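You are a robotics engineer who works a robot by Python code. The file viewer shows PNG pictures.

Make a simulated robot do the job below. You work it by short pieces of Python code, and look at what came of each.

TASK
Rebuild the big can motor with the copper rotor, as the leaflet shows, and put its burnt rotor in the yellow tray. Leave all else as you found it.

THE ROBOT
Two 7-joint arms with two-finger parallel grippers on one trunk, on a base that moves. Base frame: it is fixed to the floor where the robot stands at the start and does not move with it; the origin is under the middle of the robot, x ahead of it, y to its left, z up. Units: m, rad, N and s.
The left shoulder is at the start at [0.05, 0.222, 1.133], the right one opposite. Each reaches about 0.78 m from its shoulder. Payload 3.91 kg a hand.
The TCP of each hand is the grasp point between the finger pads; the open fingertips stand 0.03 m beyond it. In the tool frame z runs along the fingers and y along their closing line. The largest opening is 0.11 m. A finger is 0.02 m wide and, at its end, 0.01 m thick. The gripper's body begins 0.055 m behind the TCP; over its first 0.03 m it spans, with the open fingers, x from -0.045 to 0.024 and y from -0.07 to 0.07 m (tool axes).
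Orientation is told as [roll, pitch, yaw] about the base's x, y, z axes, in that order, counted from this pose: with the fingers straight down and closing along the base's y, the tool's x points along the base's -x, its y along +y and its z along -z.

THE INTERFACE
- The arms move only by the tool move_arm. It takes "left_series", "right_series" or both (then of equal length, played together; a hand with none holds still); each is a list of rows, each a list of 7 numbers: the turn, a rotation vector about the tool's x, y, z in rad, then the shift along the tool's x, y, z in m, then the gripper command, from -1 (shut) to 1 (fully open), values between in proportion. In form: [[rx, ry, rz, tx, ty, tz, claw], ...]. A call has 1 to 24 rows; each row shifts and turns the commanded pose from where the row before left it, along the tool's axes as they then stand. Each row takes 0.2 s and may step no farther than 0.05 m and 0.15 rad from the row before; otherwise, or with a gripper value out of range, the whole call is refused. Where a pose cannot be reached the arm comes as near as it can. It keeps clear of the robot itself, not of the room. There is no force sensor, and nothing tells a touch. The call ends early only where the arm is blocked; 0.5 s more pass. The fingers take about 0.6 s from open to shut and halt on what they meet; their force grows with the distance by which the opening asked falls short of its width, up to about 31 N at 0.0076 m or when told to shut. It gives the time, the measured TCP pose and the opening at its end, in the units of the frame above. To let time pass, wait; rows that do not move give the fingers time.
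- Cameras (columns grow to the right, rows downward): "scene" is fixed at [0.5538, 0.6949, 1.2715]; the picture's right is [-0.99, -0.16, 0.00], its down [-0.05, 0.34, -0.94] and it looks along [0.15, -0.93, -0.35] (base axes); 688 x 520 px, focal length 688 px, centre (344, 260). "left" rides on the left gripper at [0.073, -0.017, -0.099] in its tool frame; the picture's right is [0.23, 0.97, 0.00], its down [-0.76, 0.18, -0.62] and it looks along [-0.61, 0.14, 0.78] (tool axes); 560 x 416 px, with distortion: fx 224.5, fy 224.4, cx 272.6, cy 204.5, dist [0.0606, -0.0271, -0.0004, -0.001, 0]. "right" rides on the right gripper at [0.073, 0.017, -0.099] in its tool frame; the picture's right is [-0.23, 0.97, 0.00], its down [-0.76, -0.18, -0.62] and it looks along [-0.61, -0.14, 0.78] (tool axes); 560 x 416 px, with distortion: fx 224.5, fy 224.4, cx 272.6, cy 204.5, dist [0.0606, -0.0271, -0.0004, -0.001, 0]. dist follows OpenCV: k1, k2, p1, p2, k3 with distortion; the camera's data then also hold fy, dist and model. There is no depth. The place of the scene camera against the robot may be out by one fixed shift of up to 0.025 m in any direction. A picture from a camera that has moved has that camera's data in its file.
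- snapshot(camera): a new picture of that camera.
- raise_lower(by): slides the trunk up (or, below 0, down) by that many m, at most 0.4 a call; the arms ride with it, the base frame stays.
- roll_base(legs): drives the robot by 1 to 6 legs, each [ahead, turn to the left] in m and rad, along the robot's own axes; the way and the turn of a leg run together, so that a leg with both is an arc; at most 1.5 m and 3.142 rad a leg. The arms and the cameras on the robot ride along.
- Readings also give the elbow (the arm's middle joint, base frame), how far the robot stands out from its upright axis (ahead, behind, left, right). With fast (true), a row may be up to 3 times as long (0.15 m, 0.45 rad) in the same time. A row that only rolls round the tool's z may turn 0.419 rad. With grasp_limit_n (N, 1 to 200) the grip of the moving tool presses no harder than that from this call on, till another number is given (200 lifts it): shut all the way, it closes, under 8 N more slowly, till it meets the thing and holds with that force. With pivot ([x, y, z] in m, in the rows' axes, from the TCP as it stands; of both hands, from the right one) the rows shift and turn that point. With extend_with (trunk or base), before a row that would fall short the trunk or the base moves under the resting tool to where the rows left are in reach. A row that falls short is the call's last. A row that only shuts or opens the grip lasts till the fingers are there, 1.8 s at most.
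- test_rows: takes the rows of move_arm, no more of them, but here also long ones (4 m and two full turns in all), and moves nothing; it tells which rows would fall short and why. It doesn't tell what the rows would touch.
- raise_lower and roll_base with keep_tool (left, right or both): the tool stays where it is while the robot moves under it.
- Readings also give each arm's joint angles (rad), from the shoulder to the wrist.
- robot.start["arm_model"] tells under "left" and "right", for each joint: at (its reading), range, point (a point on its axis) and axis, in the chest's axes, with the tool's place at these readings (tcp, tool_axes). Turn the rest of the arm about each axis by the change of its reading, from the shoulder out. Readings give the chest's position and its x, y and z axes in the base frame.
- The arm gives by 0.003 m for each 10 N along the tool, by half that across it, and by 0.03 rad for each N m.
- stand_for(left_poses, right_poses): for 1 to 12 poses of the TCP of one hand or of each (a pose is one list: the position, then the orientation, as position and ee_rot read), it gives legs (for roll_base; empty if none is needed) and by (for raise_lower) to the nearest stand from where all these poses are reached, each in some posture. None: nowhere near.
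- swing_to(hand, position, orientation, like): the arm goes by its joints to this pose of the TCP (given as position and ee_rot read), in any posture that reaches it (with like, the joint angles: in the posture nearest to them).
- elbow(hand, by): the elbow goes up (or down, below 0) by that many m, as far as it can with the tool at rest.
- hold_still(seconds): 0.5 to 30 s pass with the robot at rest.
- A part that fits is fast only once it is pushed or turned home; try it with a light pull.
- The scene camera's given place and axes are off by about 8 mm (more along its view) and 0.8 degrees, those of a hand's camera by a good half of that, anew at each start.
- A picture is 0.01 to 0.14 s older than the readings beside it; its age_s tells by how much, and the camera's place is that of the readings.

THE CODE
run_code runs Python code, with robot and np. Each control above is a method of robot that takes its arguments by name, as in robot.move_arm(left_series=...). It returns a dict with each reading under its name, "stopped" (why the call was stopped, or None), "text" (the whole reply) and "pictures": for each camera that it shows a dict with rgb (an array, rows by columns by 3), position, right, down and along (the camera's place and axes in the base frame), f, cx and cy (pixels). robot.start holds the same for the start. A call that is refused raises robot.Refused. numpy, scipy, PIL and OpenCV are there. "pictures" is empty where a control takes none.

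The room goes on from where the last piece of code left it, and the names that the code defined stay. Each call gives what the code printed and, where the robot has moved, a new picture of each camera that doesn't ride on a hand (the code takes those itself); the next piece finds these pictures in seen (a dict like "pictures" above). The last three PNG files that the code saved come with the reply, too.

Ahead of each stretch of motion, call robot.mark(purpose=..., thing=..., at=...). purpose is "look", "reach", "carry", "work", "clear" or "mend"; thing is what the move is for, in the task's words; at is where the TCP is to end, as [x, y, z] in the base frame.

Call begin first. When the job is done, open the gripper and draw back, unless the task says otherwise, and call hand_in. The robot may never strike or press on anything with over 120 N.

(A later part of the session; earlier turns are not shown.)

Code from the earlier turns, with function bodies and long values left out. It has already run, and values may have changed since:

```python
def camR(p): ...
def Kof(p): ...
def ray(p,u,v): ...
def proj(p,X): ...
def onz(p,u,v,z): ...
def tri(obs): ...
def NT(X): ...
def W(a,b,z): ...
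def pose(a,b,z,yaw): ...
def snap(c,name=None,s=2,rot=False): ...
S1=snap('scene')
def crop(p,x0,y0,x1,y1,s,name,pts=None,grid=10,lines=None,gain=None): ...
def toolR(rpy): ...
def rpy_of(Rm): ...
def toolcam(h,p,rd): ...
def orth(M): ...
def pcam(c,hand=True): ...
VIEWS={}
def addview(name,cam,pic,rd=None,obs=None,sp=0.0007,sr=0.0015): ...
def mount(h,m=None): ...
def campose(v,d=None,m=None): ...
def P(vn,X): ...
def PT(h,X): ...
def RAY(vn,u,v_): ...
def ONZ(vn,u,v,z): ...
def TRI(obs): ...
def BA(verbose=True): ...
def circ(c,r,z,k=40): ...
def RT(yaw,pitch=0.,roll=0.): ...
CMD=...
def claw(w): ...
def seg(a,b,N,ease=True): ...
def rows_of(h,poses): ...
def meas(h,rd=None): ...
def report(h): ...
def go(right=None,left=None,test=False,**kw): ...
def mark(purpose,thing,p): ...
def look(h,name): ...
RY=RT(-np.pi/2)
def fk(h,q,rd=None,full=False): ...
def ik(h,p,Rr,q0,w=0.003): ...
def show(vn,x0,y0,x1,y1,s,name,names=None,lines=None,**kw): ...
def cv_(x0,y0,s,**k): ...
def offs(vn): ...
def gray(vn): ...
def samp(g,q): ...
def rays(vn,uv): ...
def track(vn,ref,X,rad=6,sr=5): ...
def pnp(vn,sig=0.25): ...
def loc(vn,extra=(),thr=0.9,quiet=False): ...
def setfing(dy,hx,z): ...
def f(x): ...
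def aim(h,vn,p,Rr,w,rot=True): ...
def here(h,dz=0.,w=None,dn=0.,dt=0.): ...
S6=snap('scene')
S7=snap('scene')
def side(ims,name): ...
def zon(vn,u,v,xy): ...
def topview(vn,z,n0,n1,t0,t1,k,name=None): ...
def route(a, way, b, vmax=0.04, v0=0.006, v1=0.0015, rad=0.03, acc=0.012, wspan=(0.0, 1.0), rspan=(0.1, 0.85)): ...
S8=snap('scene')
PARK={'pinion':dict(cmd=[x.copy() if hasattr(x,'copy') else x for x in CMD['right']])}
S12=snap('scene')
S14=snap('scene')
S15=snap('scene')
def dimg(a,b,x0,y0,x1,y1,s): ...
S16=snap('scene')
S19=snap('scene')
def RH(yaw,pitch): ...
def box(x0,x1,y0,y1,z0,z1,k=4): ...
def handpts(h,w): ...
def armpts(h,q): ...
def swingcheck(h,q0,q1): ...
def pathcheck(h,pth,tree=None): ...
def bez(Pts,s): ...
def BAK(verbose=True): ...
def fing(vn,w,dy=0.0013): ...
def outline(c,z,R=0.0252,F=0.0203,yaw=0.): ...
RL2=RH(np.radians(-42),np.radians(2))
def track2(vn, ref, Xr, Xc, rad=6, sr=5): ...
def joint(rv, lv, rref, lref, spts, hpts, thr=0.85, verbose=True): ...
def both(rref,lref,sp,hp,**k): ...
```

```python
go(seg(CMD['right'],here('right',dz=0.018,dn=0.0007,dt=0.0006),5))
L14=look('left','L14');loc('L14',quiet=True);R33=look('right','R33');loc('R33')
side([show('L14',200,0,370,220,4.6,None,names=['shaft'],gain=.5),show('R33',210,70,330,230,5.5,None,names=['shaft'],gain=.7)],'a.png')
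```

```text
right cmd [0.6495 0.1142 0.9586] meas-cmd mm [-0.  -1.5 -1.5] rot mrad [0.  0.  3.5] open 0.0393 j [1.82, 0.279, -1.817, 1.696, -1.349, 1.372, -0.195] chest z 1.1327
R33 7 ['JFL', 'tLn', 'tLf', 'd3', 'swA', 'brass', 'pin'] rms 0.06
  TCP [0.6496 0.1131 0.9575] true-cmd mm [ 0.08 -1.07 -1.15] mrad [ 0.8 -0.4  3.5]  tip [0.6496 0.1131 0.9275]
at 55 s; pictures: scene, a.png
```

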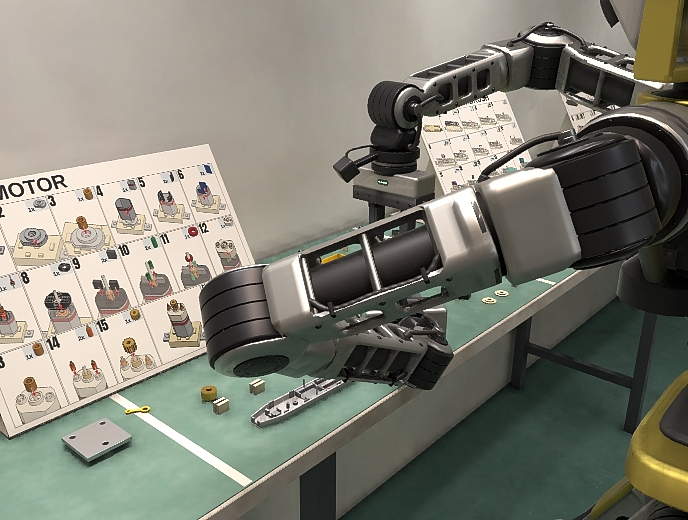

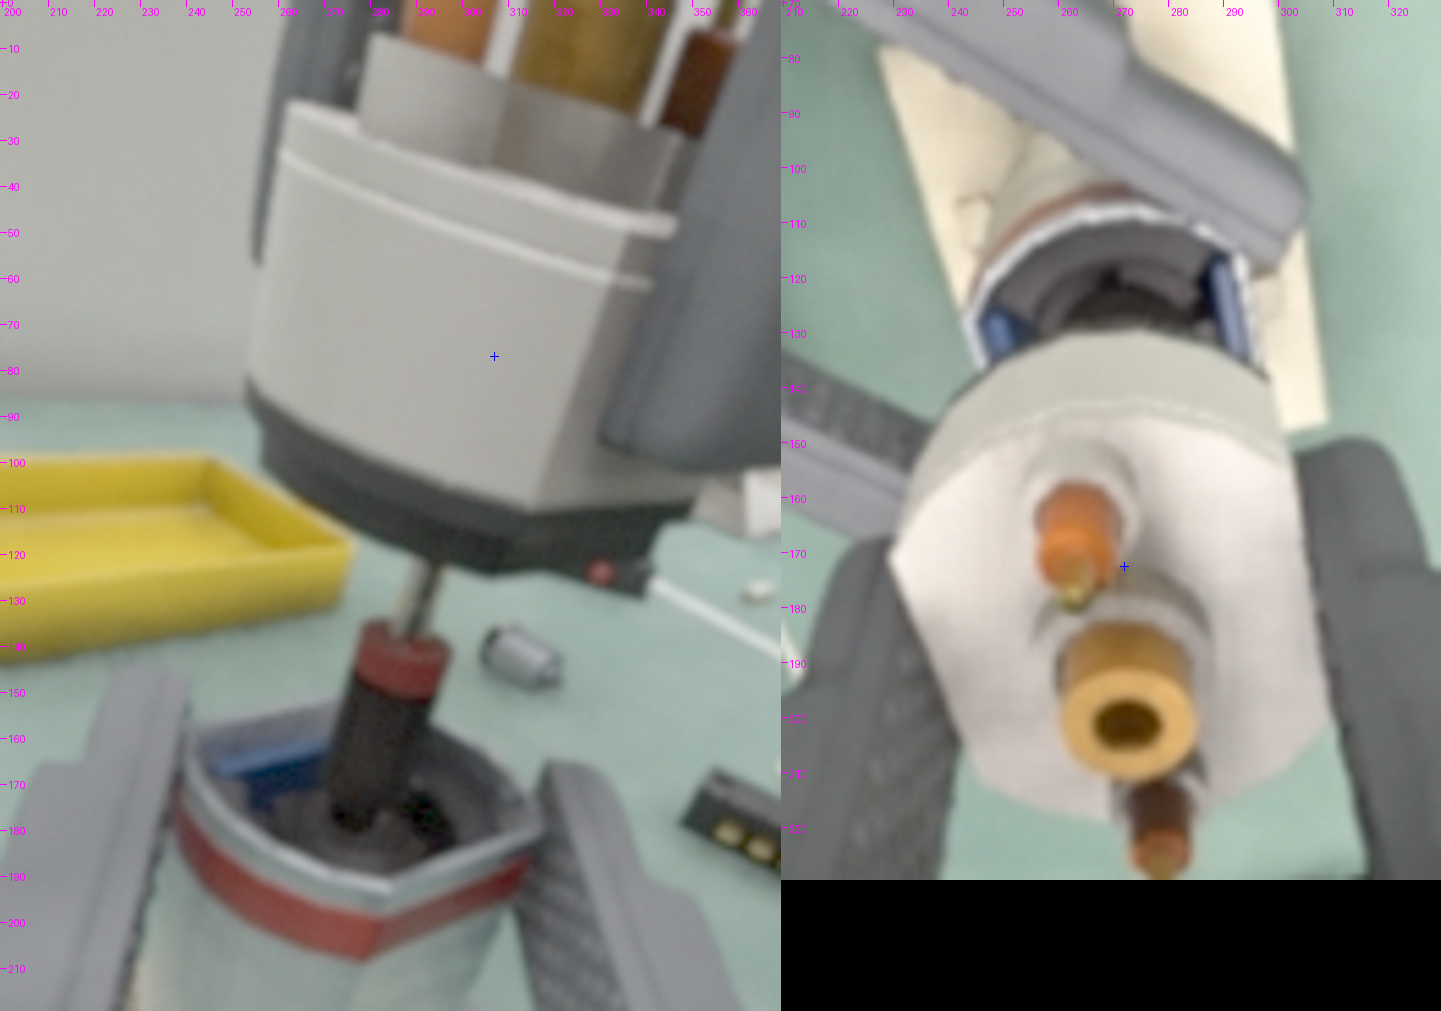

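```python
for nm,(u,v) in dict(wtop=(287.8,138.3),).items(): print(nm,zon('L14',u,v,[0.6498,0.1134]))
PK_BELL=np.array([0.655,-0.026,0.8003+0.0432])
mark('carry','end cap with brush plate: park it on the bench',PK_BELL)
a=CMD['right'];b=[PK_BELL-np.array([0,-0.0005,-0.001]),RY,0.]
pth=route(a,[[a[0][0],a[0][1],0.995],[*PK_BELL[:2],0.99]],b,rad=[0.018,0.05],v0=0.008);print(len(pth))
go(pth)
R34=look('right','R34');loc('R34');L15=look('left','L15');loc('L15')
side([show('L15',220,50,420,240,4.2,None,names=['shaft'],gain=.6),show('R34',190,60,350,240,4,None,names=[],gain=.8)],'a.png')
```

```text
wtop (np.float64(0.897180390058189), np.float64(0.0005011580652765867))
13
right cmd [ 0.655  -0.0255  0.8445] meas-cmd mm [-1.6  0.4  0. ] rot mrad [-0.   1.   1.5] open 0.0393 j [1.621, 0.668, -1.979, 1.852, -1.637, 1.199, -0.372] chest z 1.1358
R34 3 ['tRn', 'swA', 'swB'] rms 0.03
  TCP [ 0.6549 -0.026   0.8434] true-cmd mm [-0.15 -0.46 -1.09] mrad [0.2 1.  2.6]  tip [ 0.6548 -0.026   0.8134]
L15 7 ['JNR', 'd3', 'd4', 'swC', 'swD', 'cube', 'nut2'] rms 0.09
  TCP [0.6343 0.1273 0.8723] true-cmd mm [-0.27 -0.1   1.32] mrad [-4.7 -5.4 -0.7]  tip [0.6566 0.1073 0.8715]
at 58 s; pictures: scene, a.png
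```

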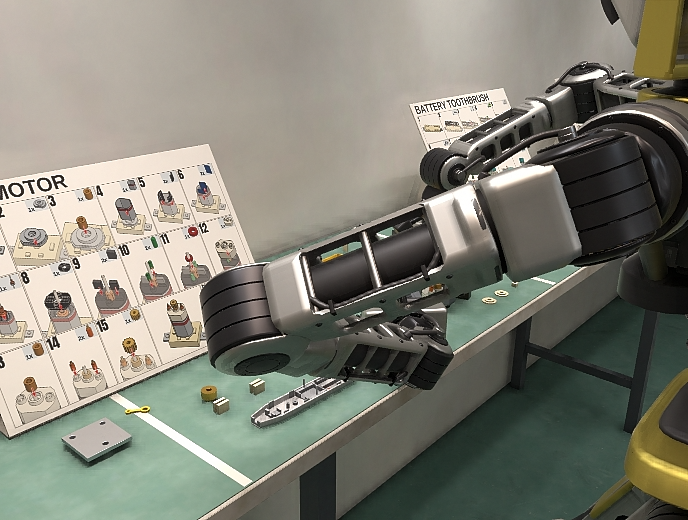

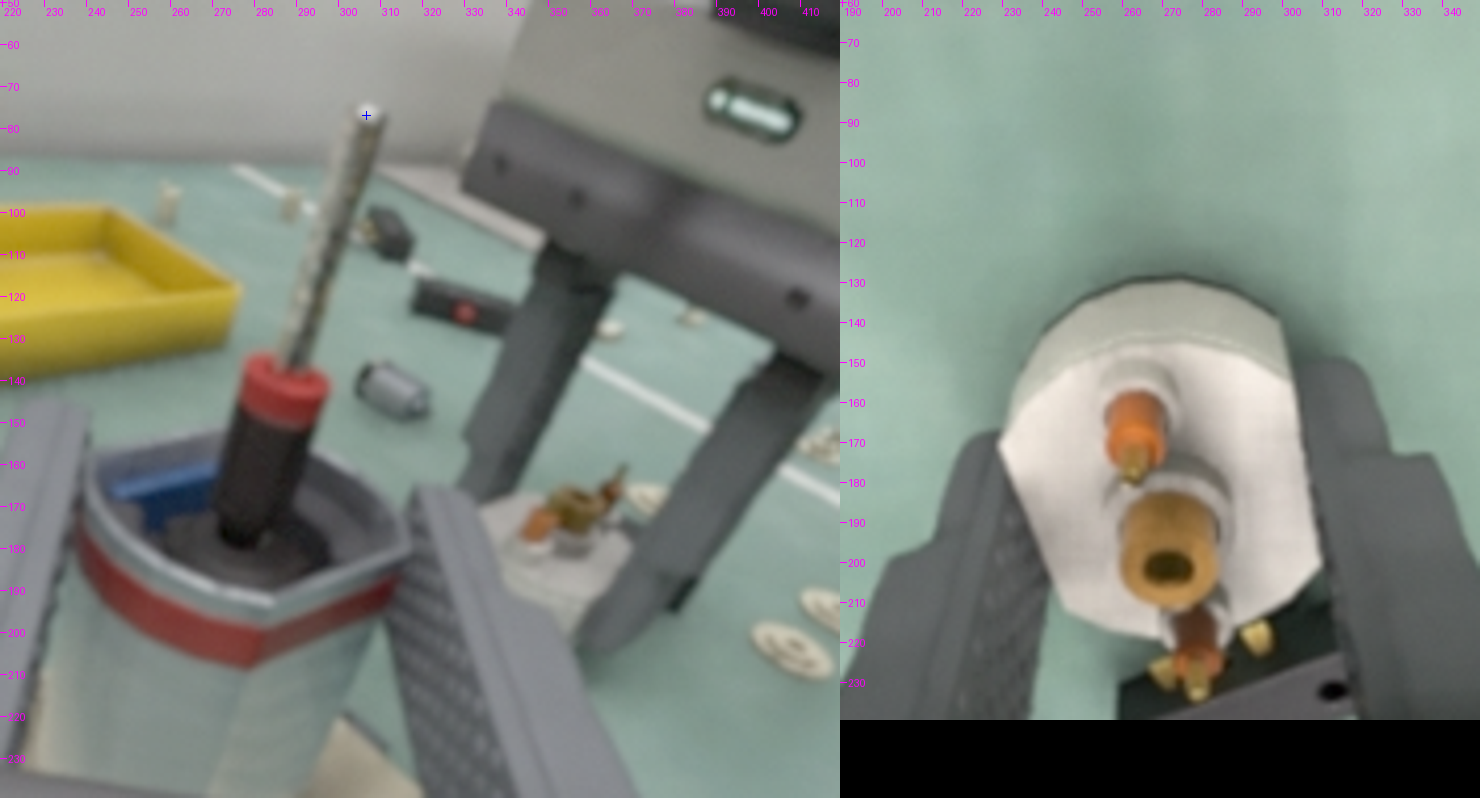

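```python
go(seg(CMD['right'],here('right',dz=-0.0016),2))
R35=look('right','R35');loc('R35')
PARK['bell']=dict(cmd=[x.copy() if hasattr(x,'copy') else x for x in CMD['right']])
mark('clear','end cap with brush plate',CMD['right'][0]+[0,0,.05])
go([here('right',w=0.054)])
R36=look('right','R36');loc('R36')
AX=np.array([0.6498,0.1134])
mark('reach','washer',[*AX,0.9235])
a=CMD['right'];b=[np.array([*AX,0.938])-np.array([0,-0.0005,-0.001]),RY,0.020]
pth=route(a,[[a[0][0],a[0][1],0.985],[*AX,0.99]],b,rad=[0.05,0.02],wspan=(0.3,0.7),v0=0.008);print(len(pth))
go(pth)
R37=look('right','R37');loc('R37');L16=look('left','L16');loc('L16',quiet=True)
side([show(k,210,110,330,240,5,None,names=[]) for k in('R35','R36')],'a.png')
side([show('L16',220,50,360,240,5,None,names=['shaft'],gain=.6),show('R37',210,90,330,230,6,None,names=['shaft'],gain=.7)],'b.png')
```

```text
right cmd [ 0.655  -0.0255  0.8429] meas-cmd mm [-0.   0.8 -0.1] rot mrad [-0.   1.   1.5] open 0.0393 j [1.62, 0.665, -1.979, 1.845, -1.639, 1.197, -0.375] chest z 1.1359
R35 3 ['tRn', 'swA', 'swB'] rms 0.05
  TCP [ 0.6559 -0.0259  0.8424] true-cmd mm [ 0.89 -0.42 -0.49] mrad [0.  0.7 2.2]  tip [ 0.6559 -0.0259  0.8124]
right cmd [ 0.655  -0.0255  0.8429] meas-cmd mm [-0.9  0.1 -0.2] rot mrad [-0.   1.   1.5] open 0.0542 j [1.618, 0.665, -1.979, 1.847, -1.641, 1.196, -0.372] chest z 1.1358
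R36 4 ['tRn', 'd3', 'swA', 'swB'] rms 0.23
  TCP [ 0.6557 -0.0259  0.8414] true-cmd mm [ 0.66 -0.4  -1.47] mrad [0.7 0.3 2.2]  tip [ 0.6557 -0.0259  0.8114]
13
right cmd [0.6498 0.1139 0.939 ] meas-cmd mm [-0.   0.2 -2.6] rot mrad [-2.   1.   1.5] open 0.0202 j [1.773, 0.274, -1.829, 1.691, -1.395, 1.351, -0.187] chest z 1.1333
R37 6 ['JFL', 'JFR', 'tLn', 'tLf', 'brass', 'pin'] rms 0.11
  TCP [0.6497 0.1134 0.937 ] true-cmd mm [-0.15 -0.5  -2.  ] mrad [-1.6  2.2  3.5]  tip [0.6496 0.1134 0.907 ]
at 62 s; pictures: scene, a.png, b.png
```

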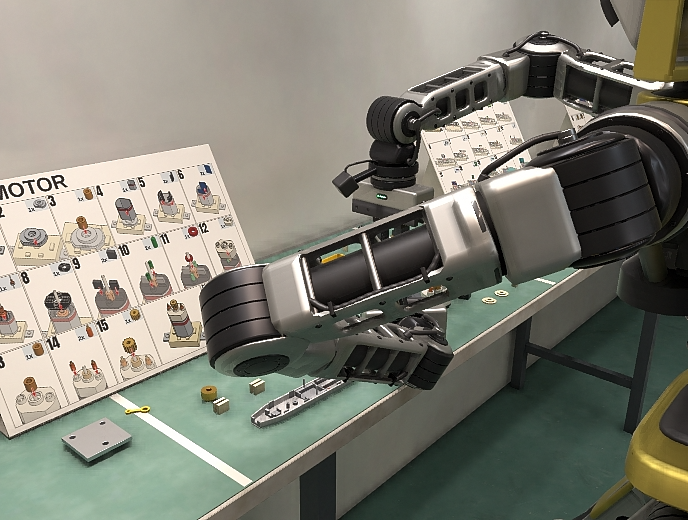

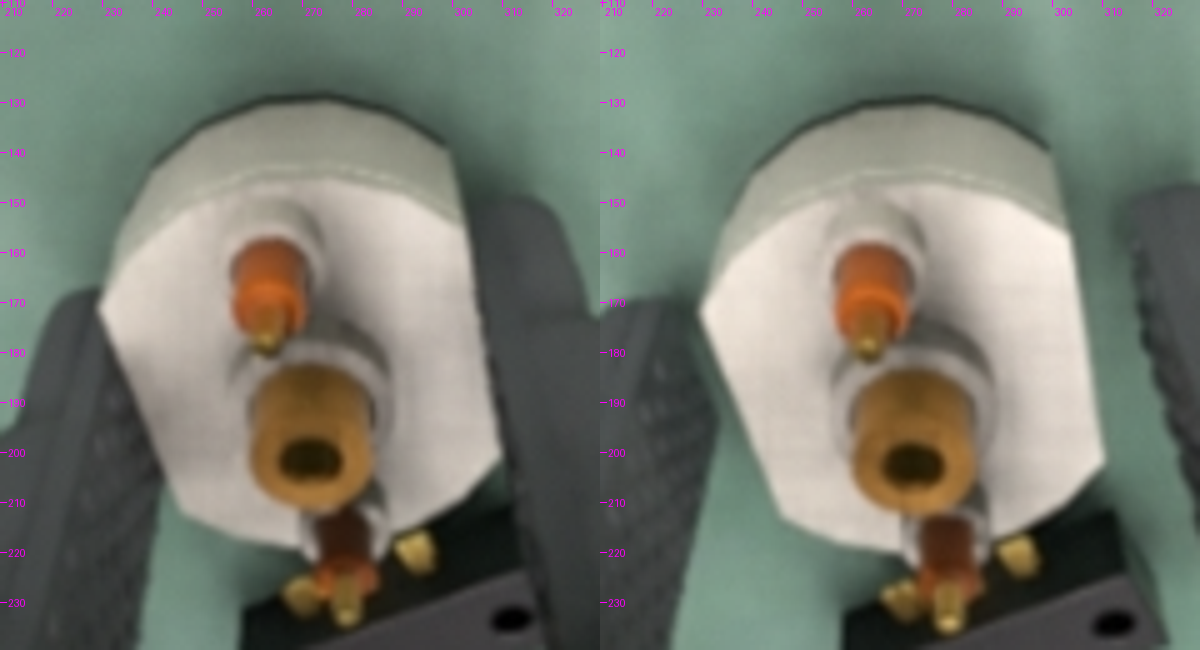

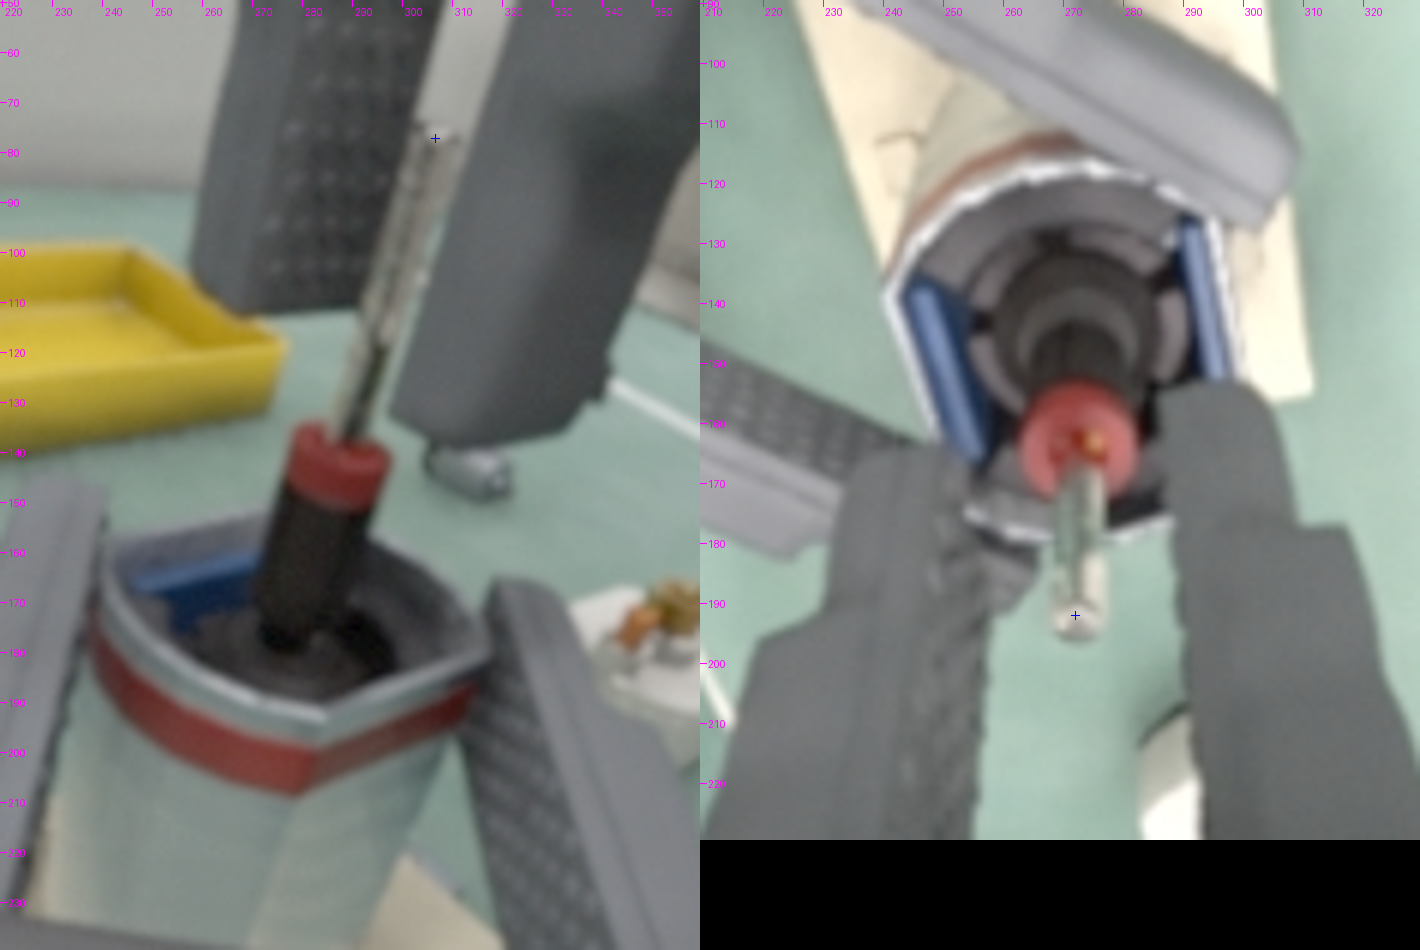

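```python
print(TRI([('R37',272.8,165.0),('L16',288,138.3)]),TRI([('R37',272.2,193.2),('L16',306.5,76)]))
cw=[0.6500,0.1132]
ls=[circ(cw,.0056,.8972),circ(cw,.0056,.8925),circ(cw,.003,.8972)]
side([show('L16',255,95,335,185,9,None,names=[],gain=.6,lines=ls+fing('R37',.0202)),show('R37',245,135,305,205,11,None,names=[],gain=.7,lines=ls)],'b.png')
```

```text
(array([0.6503, 0.1132, 0.8972]), [array([ 0. , -0.1]), array([ 0.1, -0. ])]) (array([0.65  , 0.1133, 0.9285]), [array([ 0.2, -0.4]), array([ 0.5, -0.2])])
at 62 s; pictures: b.png
```

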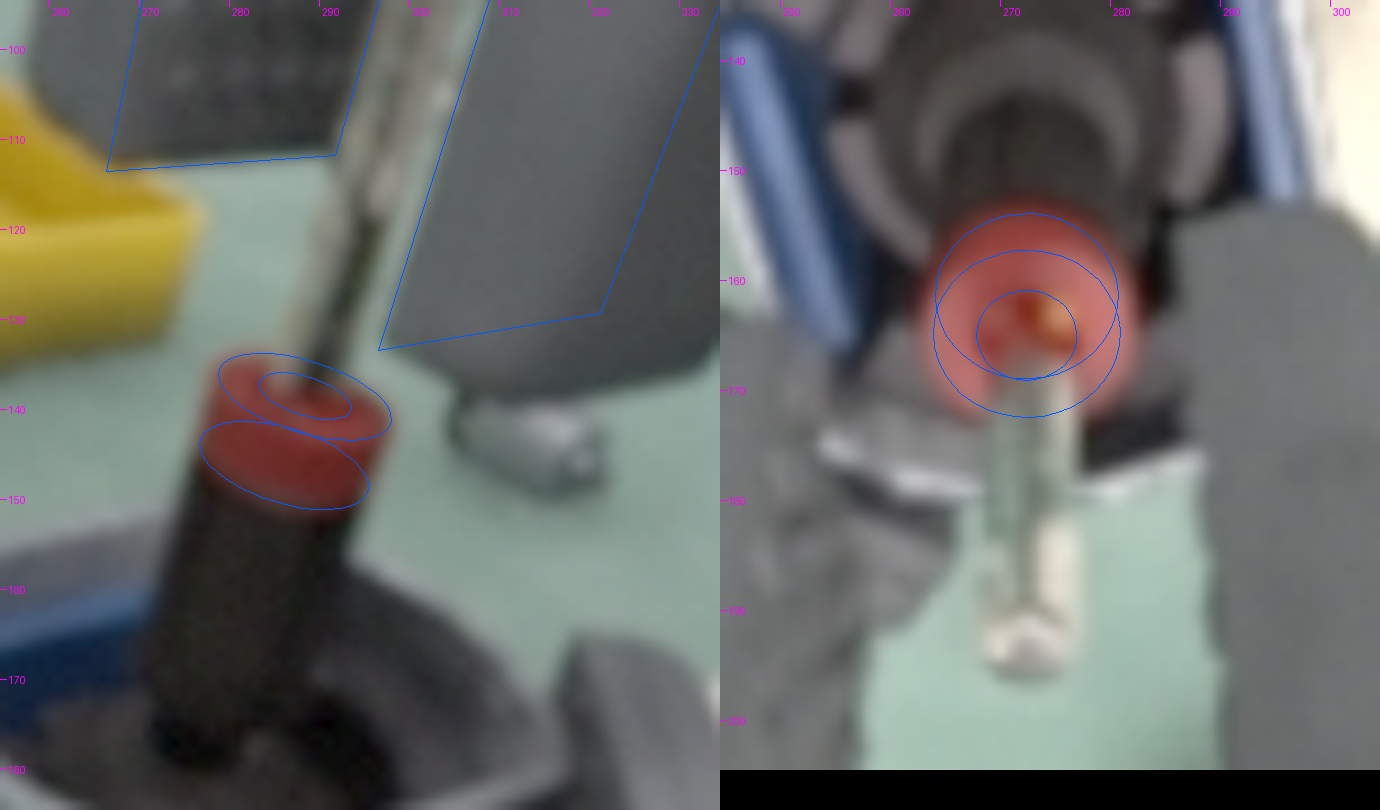

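```python
o=offs('R37')[0].copy();o[2]=-0.0014
b=[np.array([0.6502,0.1132,0.9231])-o,RY,0.0165]
go(route(CMD['right'],[],b,v0=0.005))
R38=look('right','R38');loc('R38');L17=look('left','L17');loc('L17',quiet=True)
ls=[circ([0.6502,0.1132],.006,.8972),circ([0.6502,0.1132],.006,.8922)]
side([show('L17',245,105,325,185,9,None,names=[],gain=.6,lines=ls+fing('R38',.0165)),show('R38',235,135,305,215,9,None,names=[],gain=.7,lines=ls)],'b.png')
```

```text
right cmd [0.6503 0.1137 0.9245] meas-cmd mm [-0.8 -0.2 -1. ] rot mrad [-2.   1.   1.5] open 0.0175 j [1.751, 0.272, -1.847, 1.693, -1.419, 1.332, -0.18] chest z 1.1333
R38 6 ['JFL', 'JFR', 'tLn', 'tLf', 'brass', 'pin'] rms 0.09
  TCP [0.6492 0.1128 0.9233] true-cmd mm [-1.13 -0.88 -1.15] mrad [-2.2  3.3  3.3]  tip [0.6491 0.1127 0.8934]
at 63 s; pictures: scene, b.png
```

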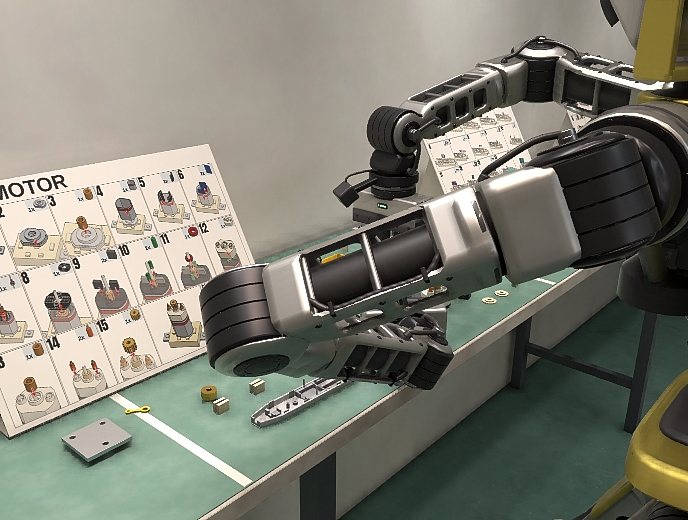

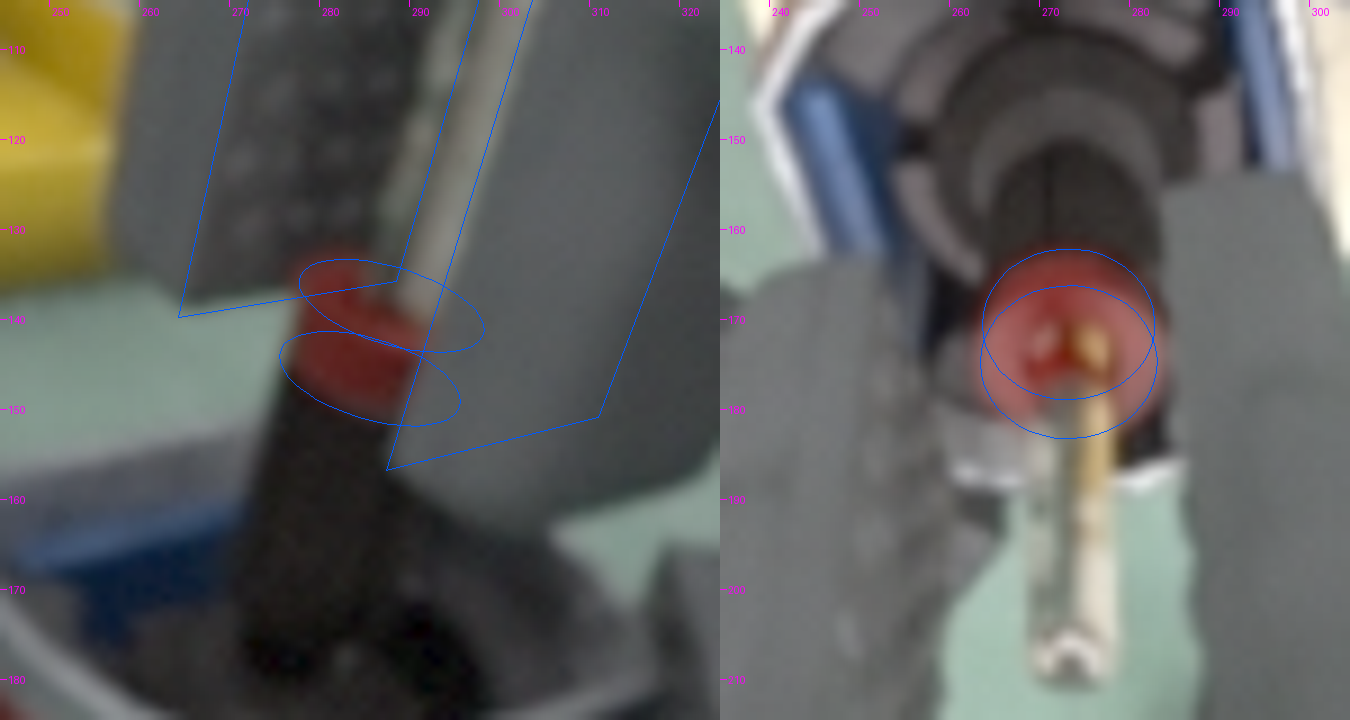

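```python
mark('work','washer: slide it off the burnt rotor',[0.6502,0.1132,0.97])
a=here('right',dn=0.0009,dt=0.0004,dz=-0.0002)
go(seg(CMD['right'],a,2)+[[a[0],a[1],0.]]*4)
R39=look('right','R39');loc('R39');L18=look('left','L18');loc('L18',quiet=True)
go(seg(CMD['right'],here('right',dz=0.007),3))
R40=look('right','R40');loc('R40');L19=look('left','L19');loc('L19',quiet=True)
side([show(k,245,60,325,195,7,None,names=['shaft'],gain=.6) for k in('L18','L19')],'a.png')
side([show(k,235,135,305,220,9,None,names=['shaft'],gain=.7) for k in('R39','R40')],'b.png')
```

```text
right cmd [0.6512 0.1141 0.9243] meas-cmd mm [-0.8 -0.8 -0.6] rot mrad [-2.   1.   1.5] open 0.0111 j [1.749, 0.271, -1.847, 1.689, -1.421, 1.33, -0.183] chest z 1.1333
R39 6 ['JFL', 'JFR', 'tLn', 'tLf', 'brass', 'pin'] rms 0.08
  TCP [0.65   0.1129 0.9229] true-cmd mm [-1.2  -1.16 -1.42] mrad [-1.5  1.7  2.7]  tip [0.65   0.1129 0.8929]
right cmd [0.6512 0.1141 0.9313] meas-cmd mm [-1.1 -1.3  0.6] rot mrad [-2.  -0.   1.5] open 0.0111 j [1.761, 0.272, -1.836, 1.689, -1.408, 1.342, -0.185] chest z 1.1333
R40 6 ['JFL', 'JFR', 'tLn', 'tLf', 'brass', 'pin'] rms 0.1
  TCP [0.6503 0.1135 0.9303] true-cmd mm [-0.94 -0.61 -1.03] mrad [-0.9  1.6  2.8]  tip [0.6503 0.1135 0.9003]
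at 66 s; pictures: scene, a.png, b.png
```

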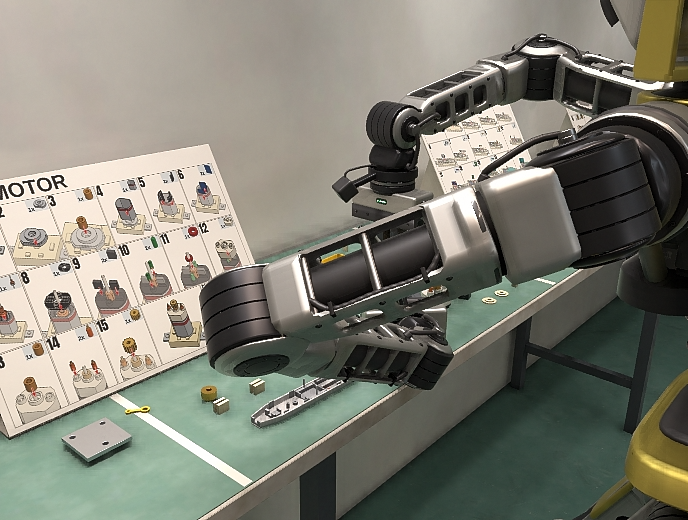

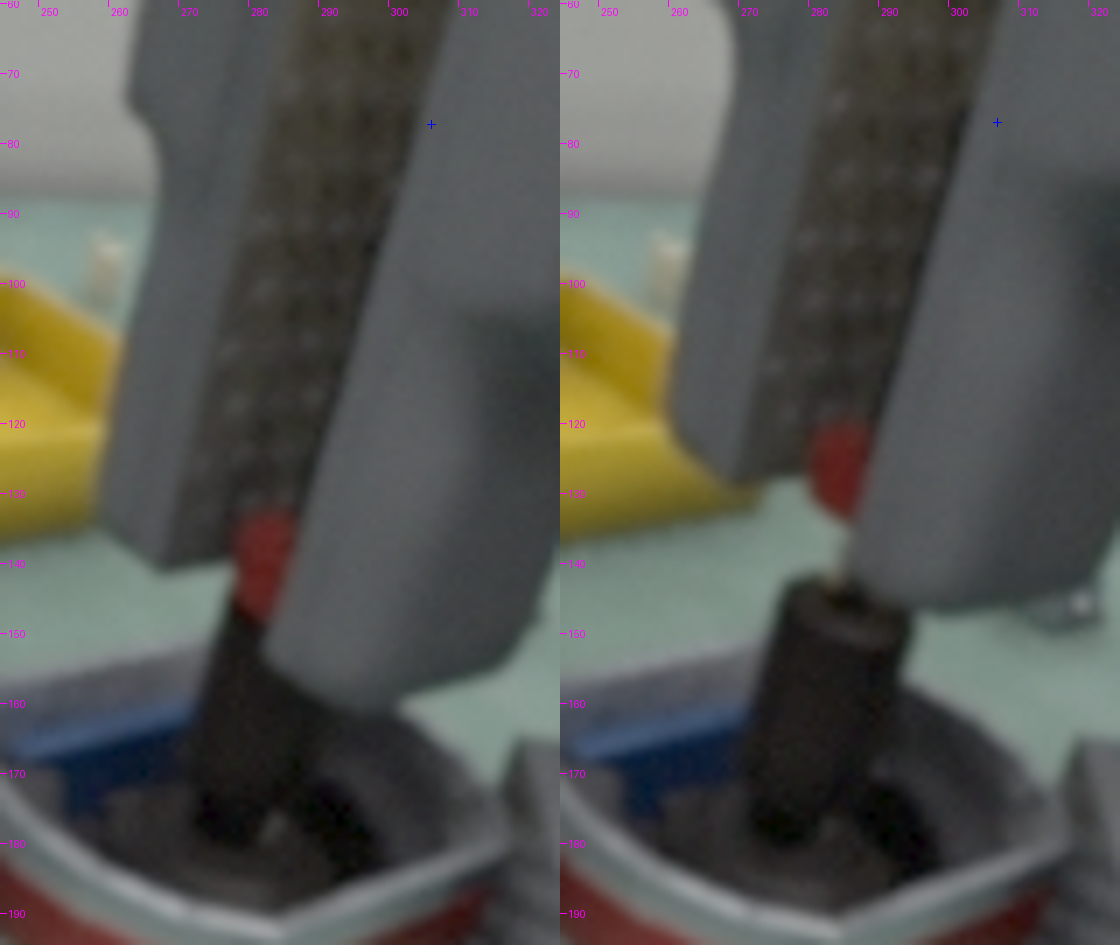

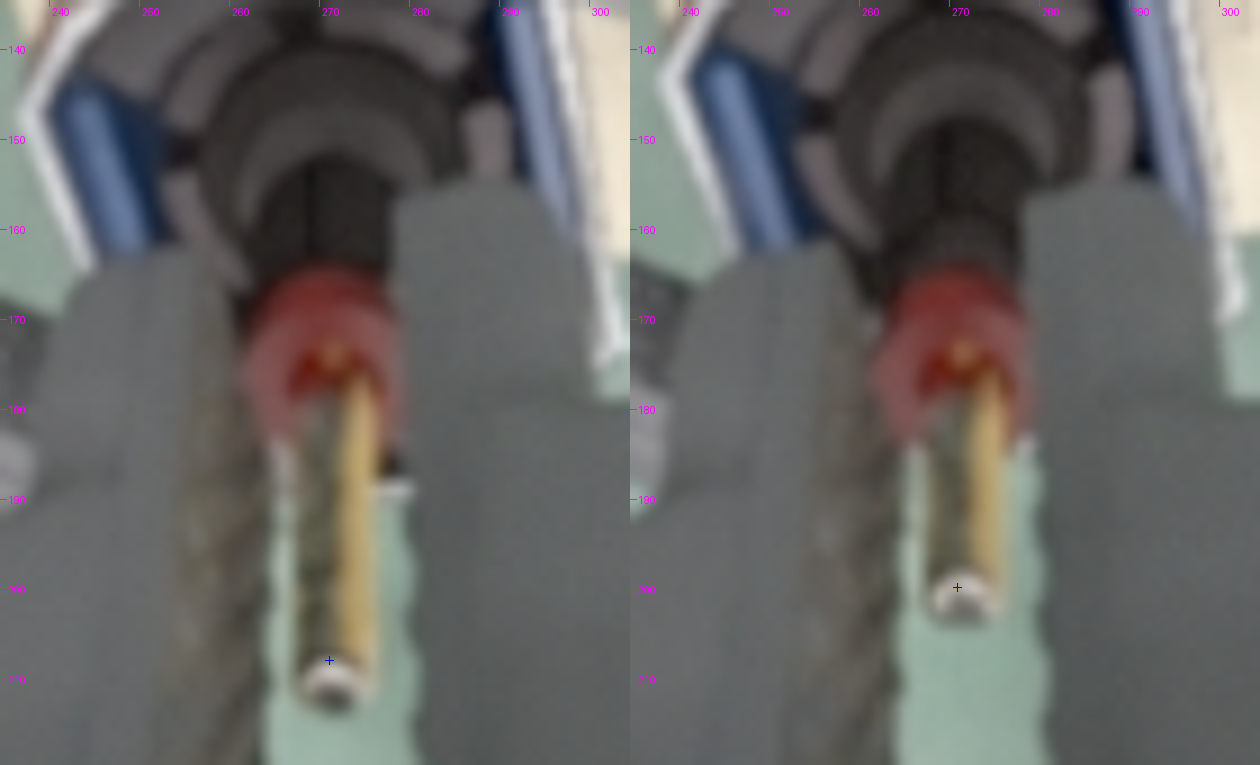

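```python
STB=np.array([0.61,-0.11,1.01])
a=CMD['right'];pr=route(a,[[a[0][0],a[0][1],1.005]],[STB,RY,0.],rad=0.03,v0=0.006,acc=0.008,v1=0.006);print(len(pr))
GC=np.r_[0.6500,0.1133,0.891]-0.02*RL2[:,2]
a=CMD['left'];a0=[a[0]+[0,0,.0012],a[1],0.058];b=[GC-np.array([0,-0.0005,-0.0003]),RL2,0.058]
pl=[a]*3+[[a[0]+[0,0,.0008],a[1],0.058],a0,a0]+route(a0,[],b,v0=0.005,acc=0.002,vmax=0.008,v1=0.001)
pl[-1]=[pl[-1][0],pl[-1][1],0.04];pl.append([b[0],b[1],0.024])
N=max(len(pr),len(pl));pr+=[pr[-1]]*(N-len(pr));pl+=[pl[-1]]*(N-len(pl))
txt=robot.test_rows(left_series=rows_of('left',pl),right_series=rows_of('right',pr))['text'];print(txt,N)
if 'every row' in txt:
    mark('reach','burnt rotor',GC)
    go(pr,pl)
    L20=look('left','L20');loc('L20');R41=look('right','R41');loc('R41')
    v=VIEWS['L20'];print('axis in left tool',(np.r_[0.65,0.1133,0.891]-v['p'])@v['R'])
    show('L20',180,70,380,260,5.5,'a.png',names=['shaft'],gain=.6)
    show('R41',0,0,560,300,2.5,'b.png',names=[],grid=20)
```

```text
12
every row is in reach 12
right cmd [ 0.61 -0.11  1.01] meas-cmd mm [-0.6  2.2  0. ] rot mrad [-1.   2.   3.5] open 0.0111 j [1.976, 1.051, -1.799, 2.107, -1.335, 1.581, -0.527] chest z 1.1315
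left cmd [0.6351 0.1272 0.892 ] meas-cmd mm [0.1 1.6 0.9] rot mrad [1.3 0.  2.2] open 0.0237 j [1.162, 0.658, -2.061, 2.107, -0.955, -0.981, -1.105] chest z 1.1315
L20 9 ['d1', 'd2', 'd3', 'd4', 'swA', 'swC', 'cube', 'nut2', 'pin'] rms 0.13
  TCP [0.6353 0.1271 0.8915] true-cmd mm [ 0.16 -0.05 -0.47] mrad [2.8 2.  0.6]  tip [0.6576 0.1071 0.8904]
R41 6 ['d1', 'd2', 'd3', 'd4', 'swA', 'swB'] rms 0.26
  TCP [ 0.6092 -0.1092  1.0087] true-cmd mm [-0.77  0.82 -1.29] mrad [-1.6  2.5  4.4]  tip [ 0.6092 -0.1092  0.9787]
axis in left tool [0.0002 0.0005 0.0202]
at 68 s; pictures: scene, a.png, b.png
```

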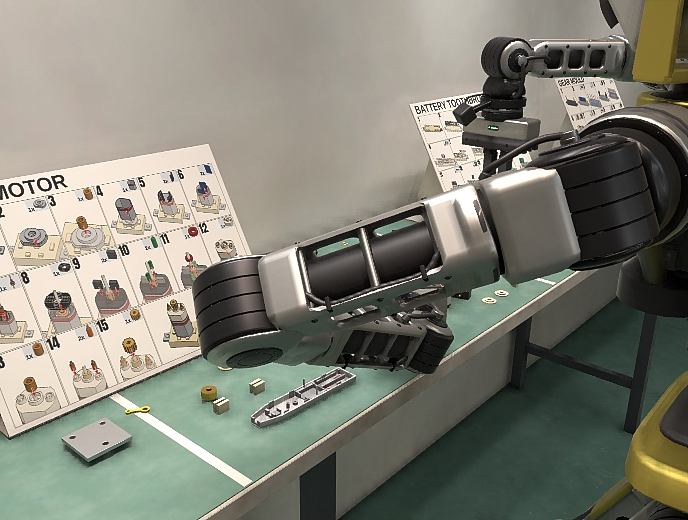

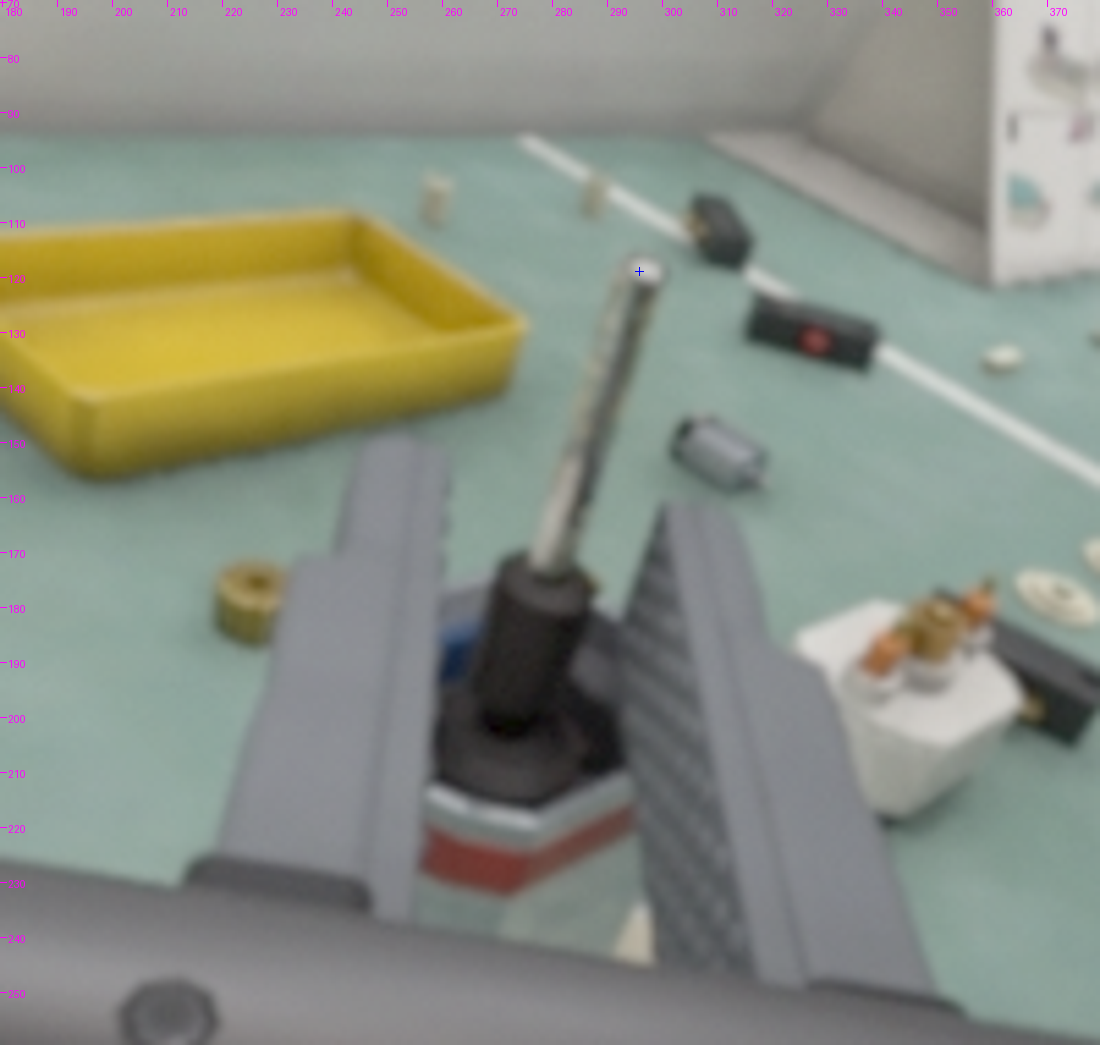

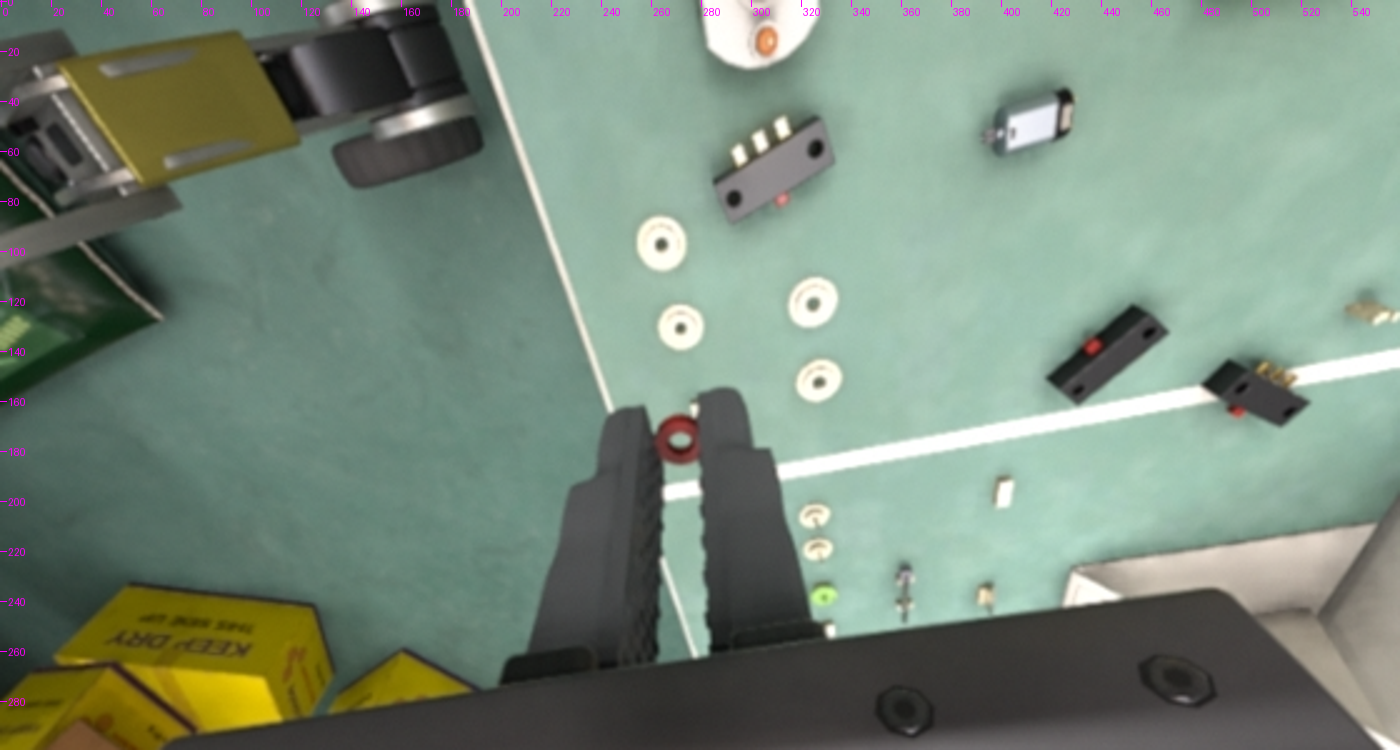

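```python
mark('work','burnt rotor: draw it out of the can',GC+[0,0,.085])
a=CMD['left'];b=[a[0]+0.0004*RL2[:,1],a[1],0.]
go(left=[b]*4)
L21=look('left','L21');loc('L21')
go(left=seg(CMD['left'],here('left',dz=0.012),4))
L22=look('left','L22');loc('L22')
side([show(k,220,100,340,260,5.8,None,names=['shaft'],gain=.6,lines=[outline([.6499,.1134],.878)]) for k in('L21','L22')],'a.png')
```

```text
left cmd [0.6349 0.1269 0.892 ] meas-cmd mm [ 2.2 -0.6  0.5] rot mrad [ 3.1  2.4 -1.8] open 0.0115 j [1.162, 0.654, -2.059, 2.105, -0.951, -0.981, -1.105] chest z 1.1315
L21 9 ['d1', 'd2', 'd3', 'd4', 'swA', 'swC', 'cube', 'nut2', 'pin'] rms 0.08
  TCP [0.6358 0.1265 0.8912] true-cmd mm [ 0.94 -0.41 -0.78] mrad [3.  2.4 0.6]  tip [0.6581 0.1064 0.8901]
left cmd [0.6349 0.1269 0.904 ] meas-cmd mm [ 0.5 -0.5  0.4] rot mrad [ 2.7  1.5 -0.8] open 0.0115 j [1.183, 0.668, -2.049, 2.143, -0.915, -0.979, -1.134] chest z 1.1315
L22 7 ['d1', 'd2', 'd3', 'swA', 'cube', 'nut2', 'pin'] rms 0.1
  TCP [0.6348 0.1267 0.9036] true-cmd mm [-0.08 -0.13 -0.35] mrad [2.7 2.1 0.2]  tip [0.6571 0.1067 0.9025]
at 71 s; pictures: scene, a.png
```

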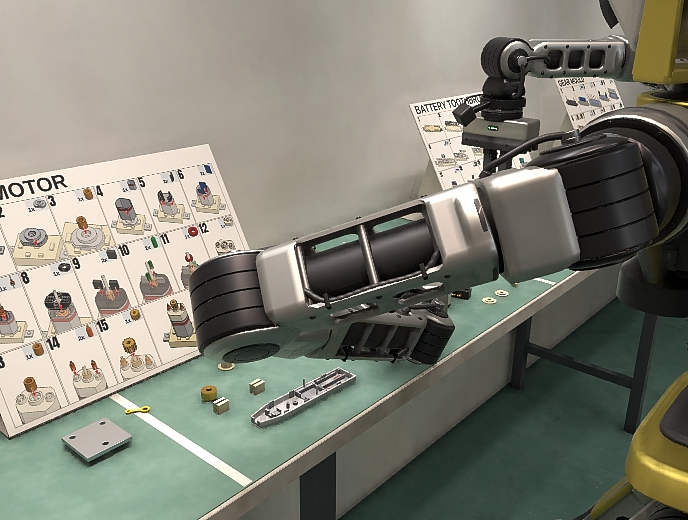

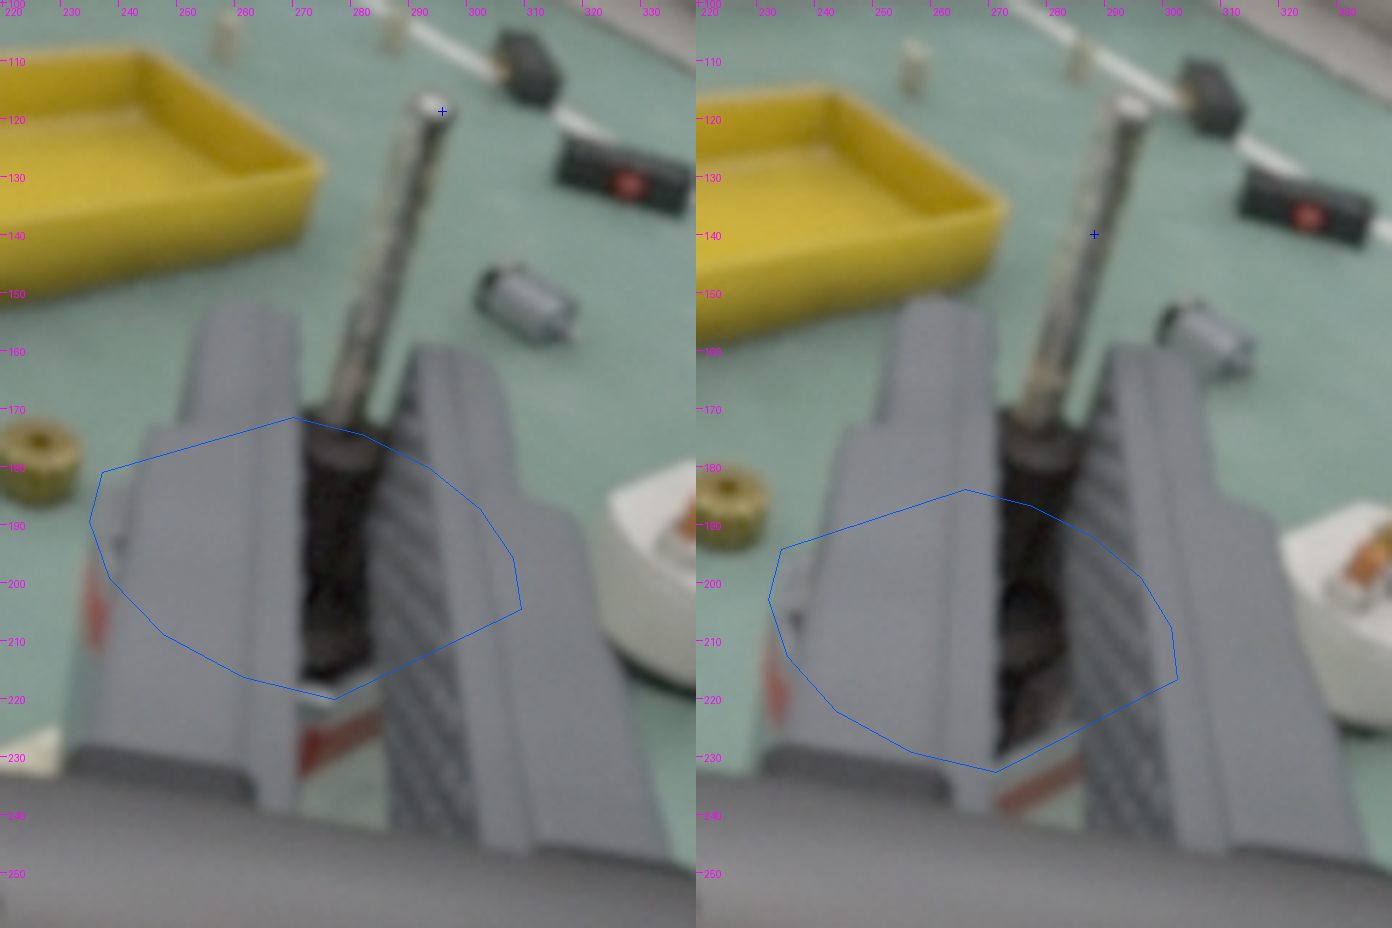

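```python
print(TRI([('L20',196,141.5),('R2',417,75),('S',320.5,286)]),TRI([('L20',244,109),('R2',474,168),('S',338.5,254)]))
side([topview('R2',.822,.79,.93,-.10,.11,3000),topview('L20',.822,.79,.93,-.10,.11,3000)],'a.png')
```

```text
(array([0.8101, 0.0849, 0.8269]), [array([-1.2, -0.2]), array([ 1.4, -0.3]), array([1.9, 0.5])]) (array([ 0.9028, -0.0575,  0.8229]), [array([ 0.1, -0.6]), array([-2.4,  1.2]), array([-1.4,  0.2])])
at 71 s; pictures: a.png
```

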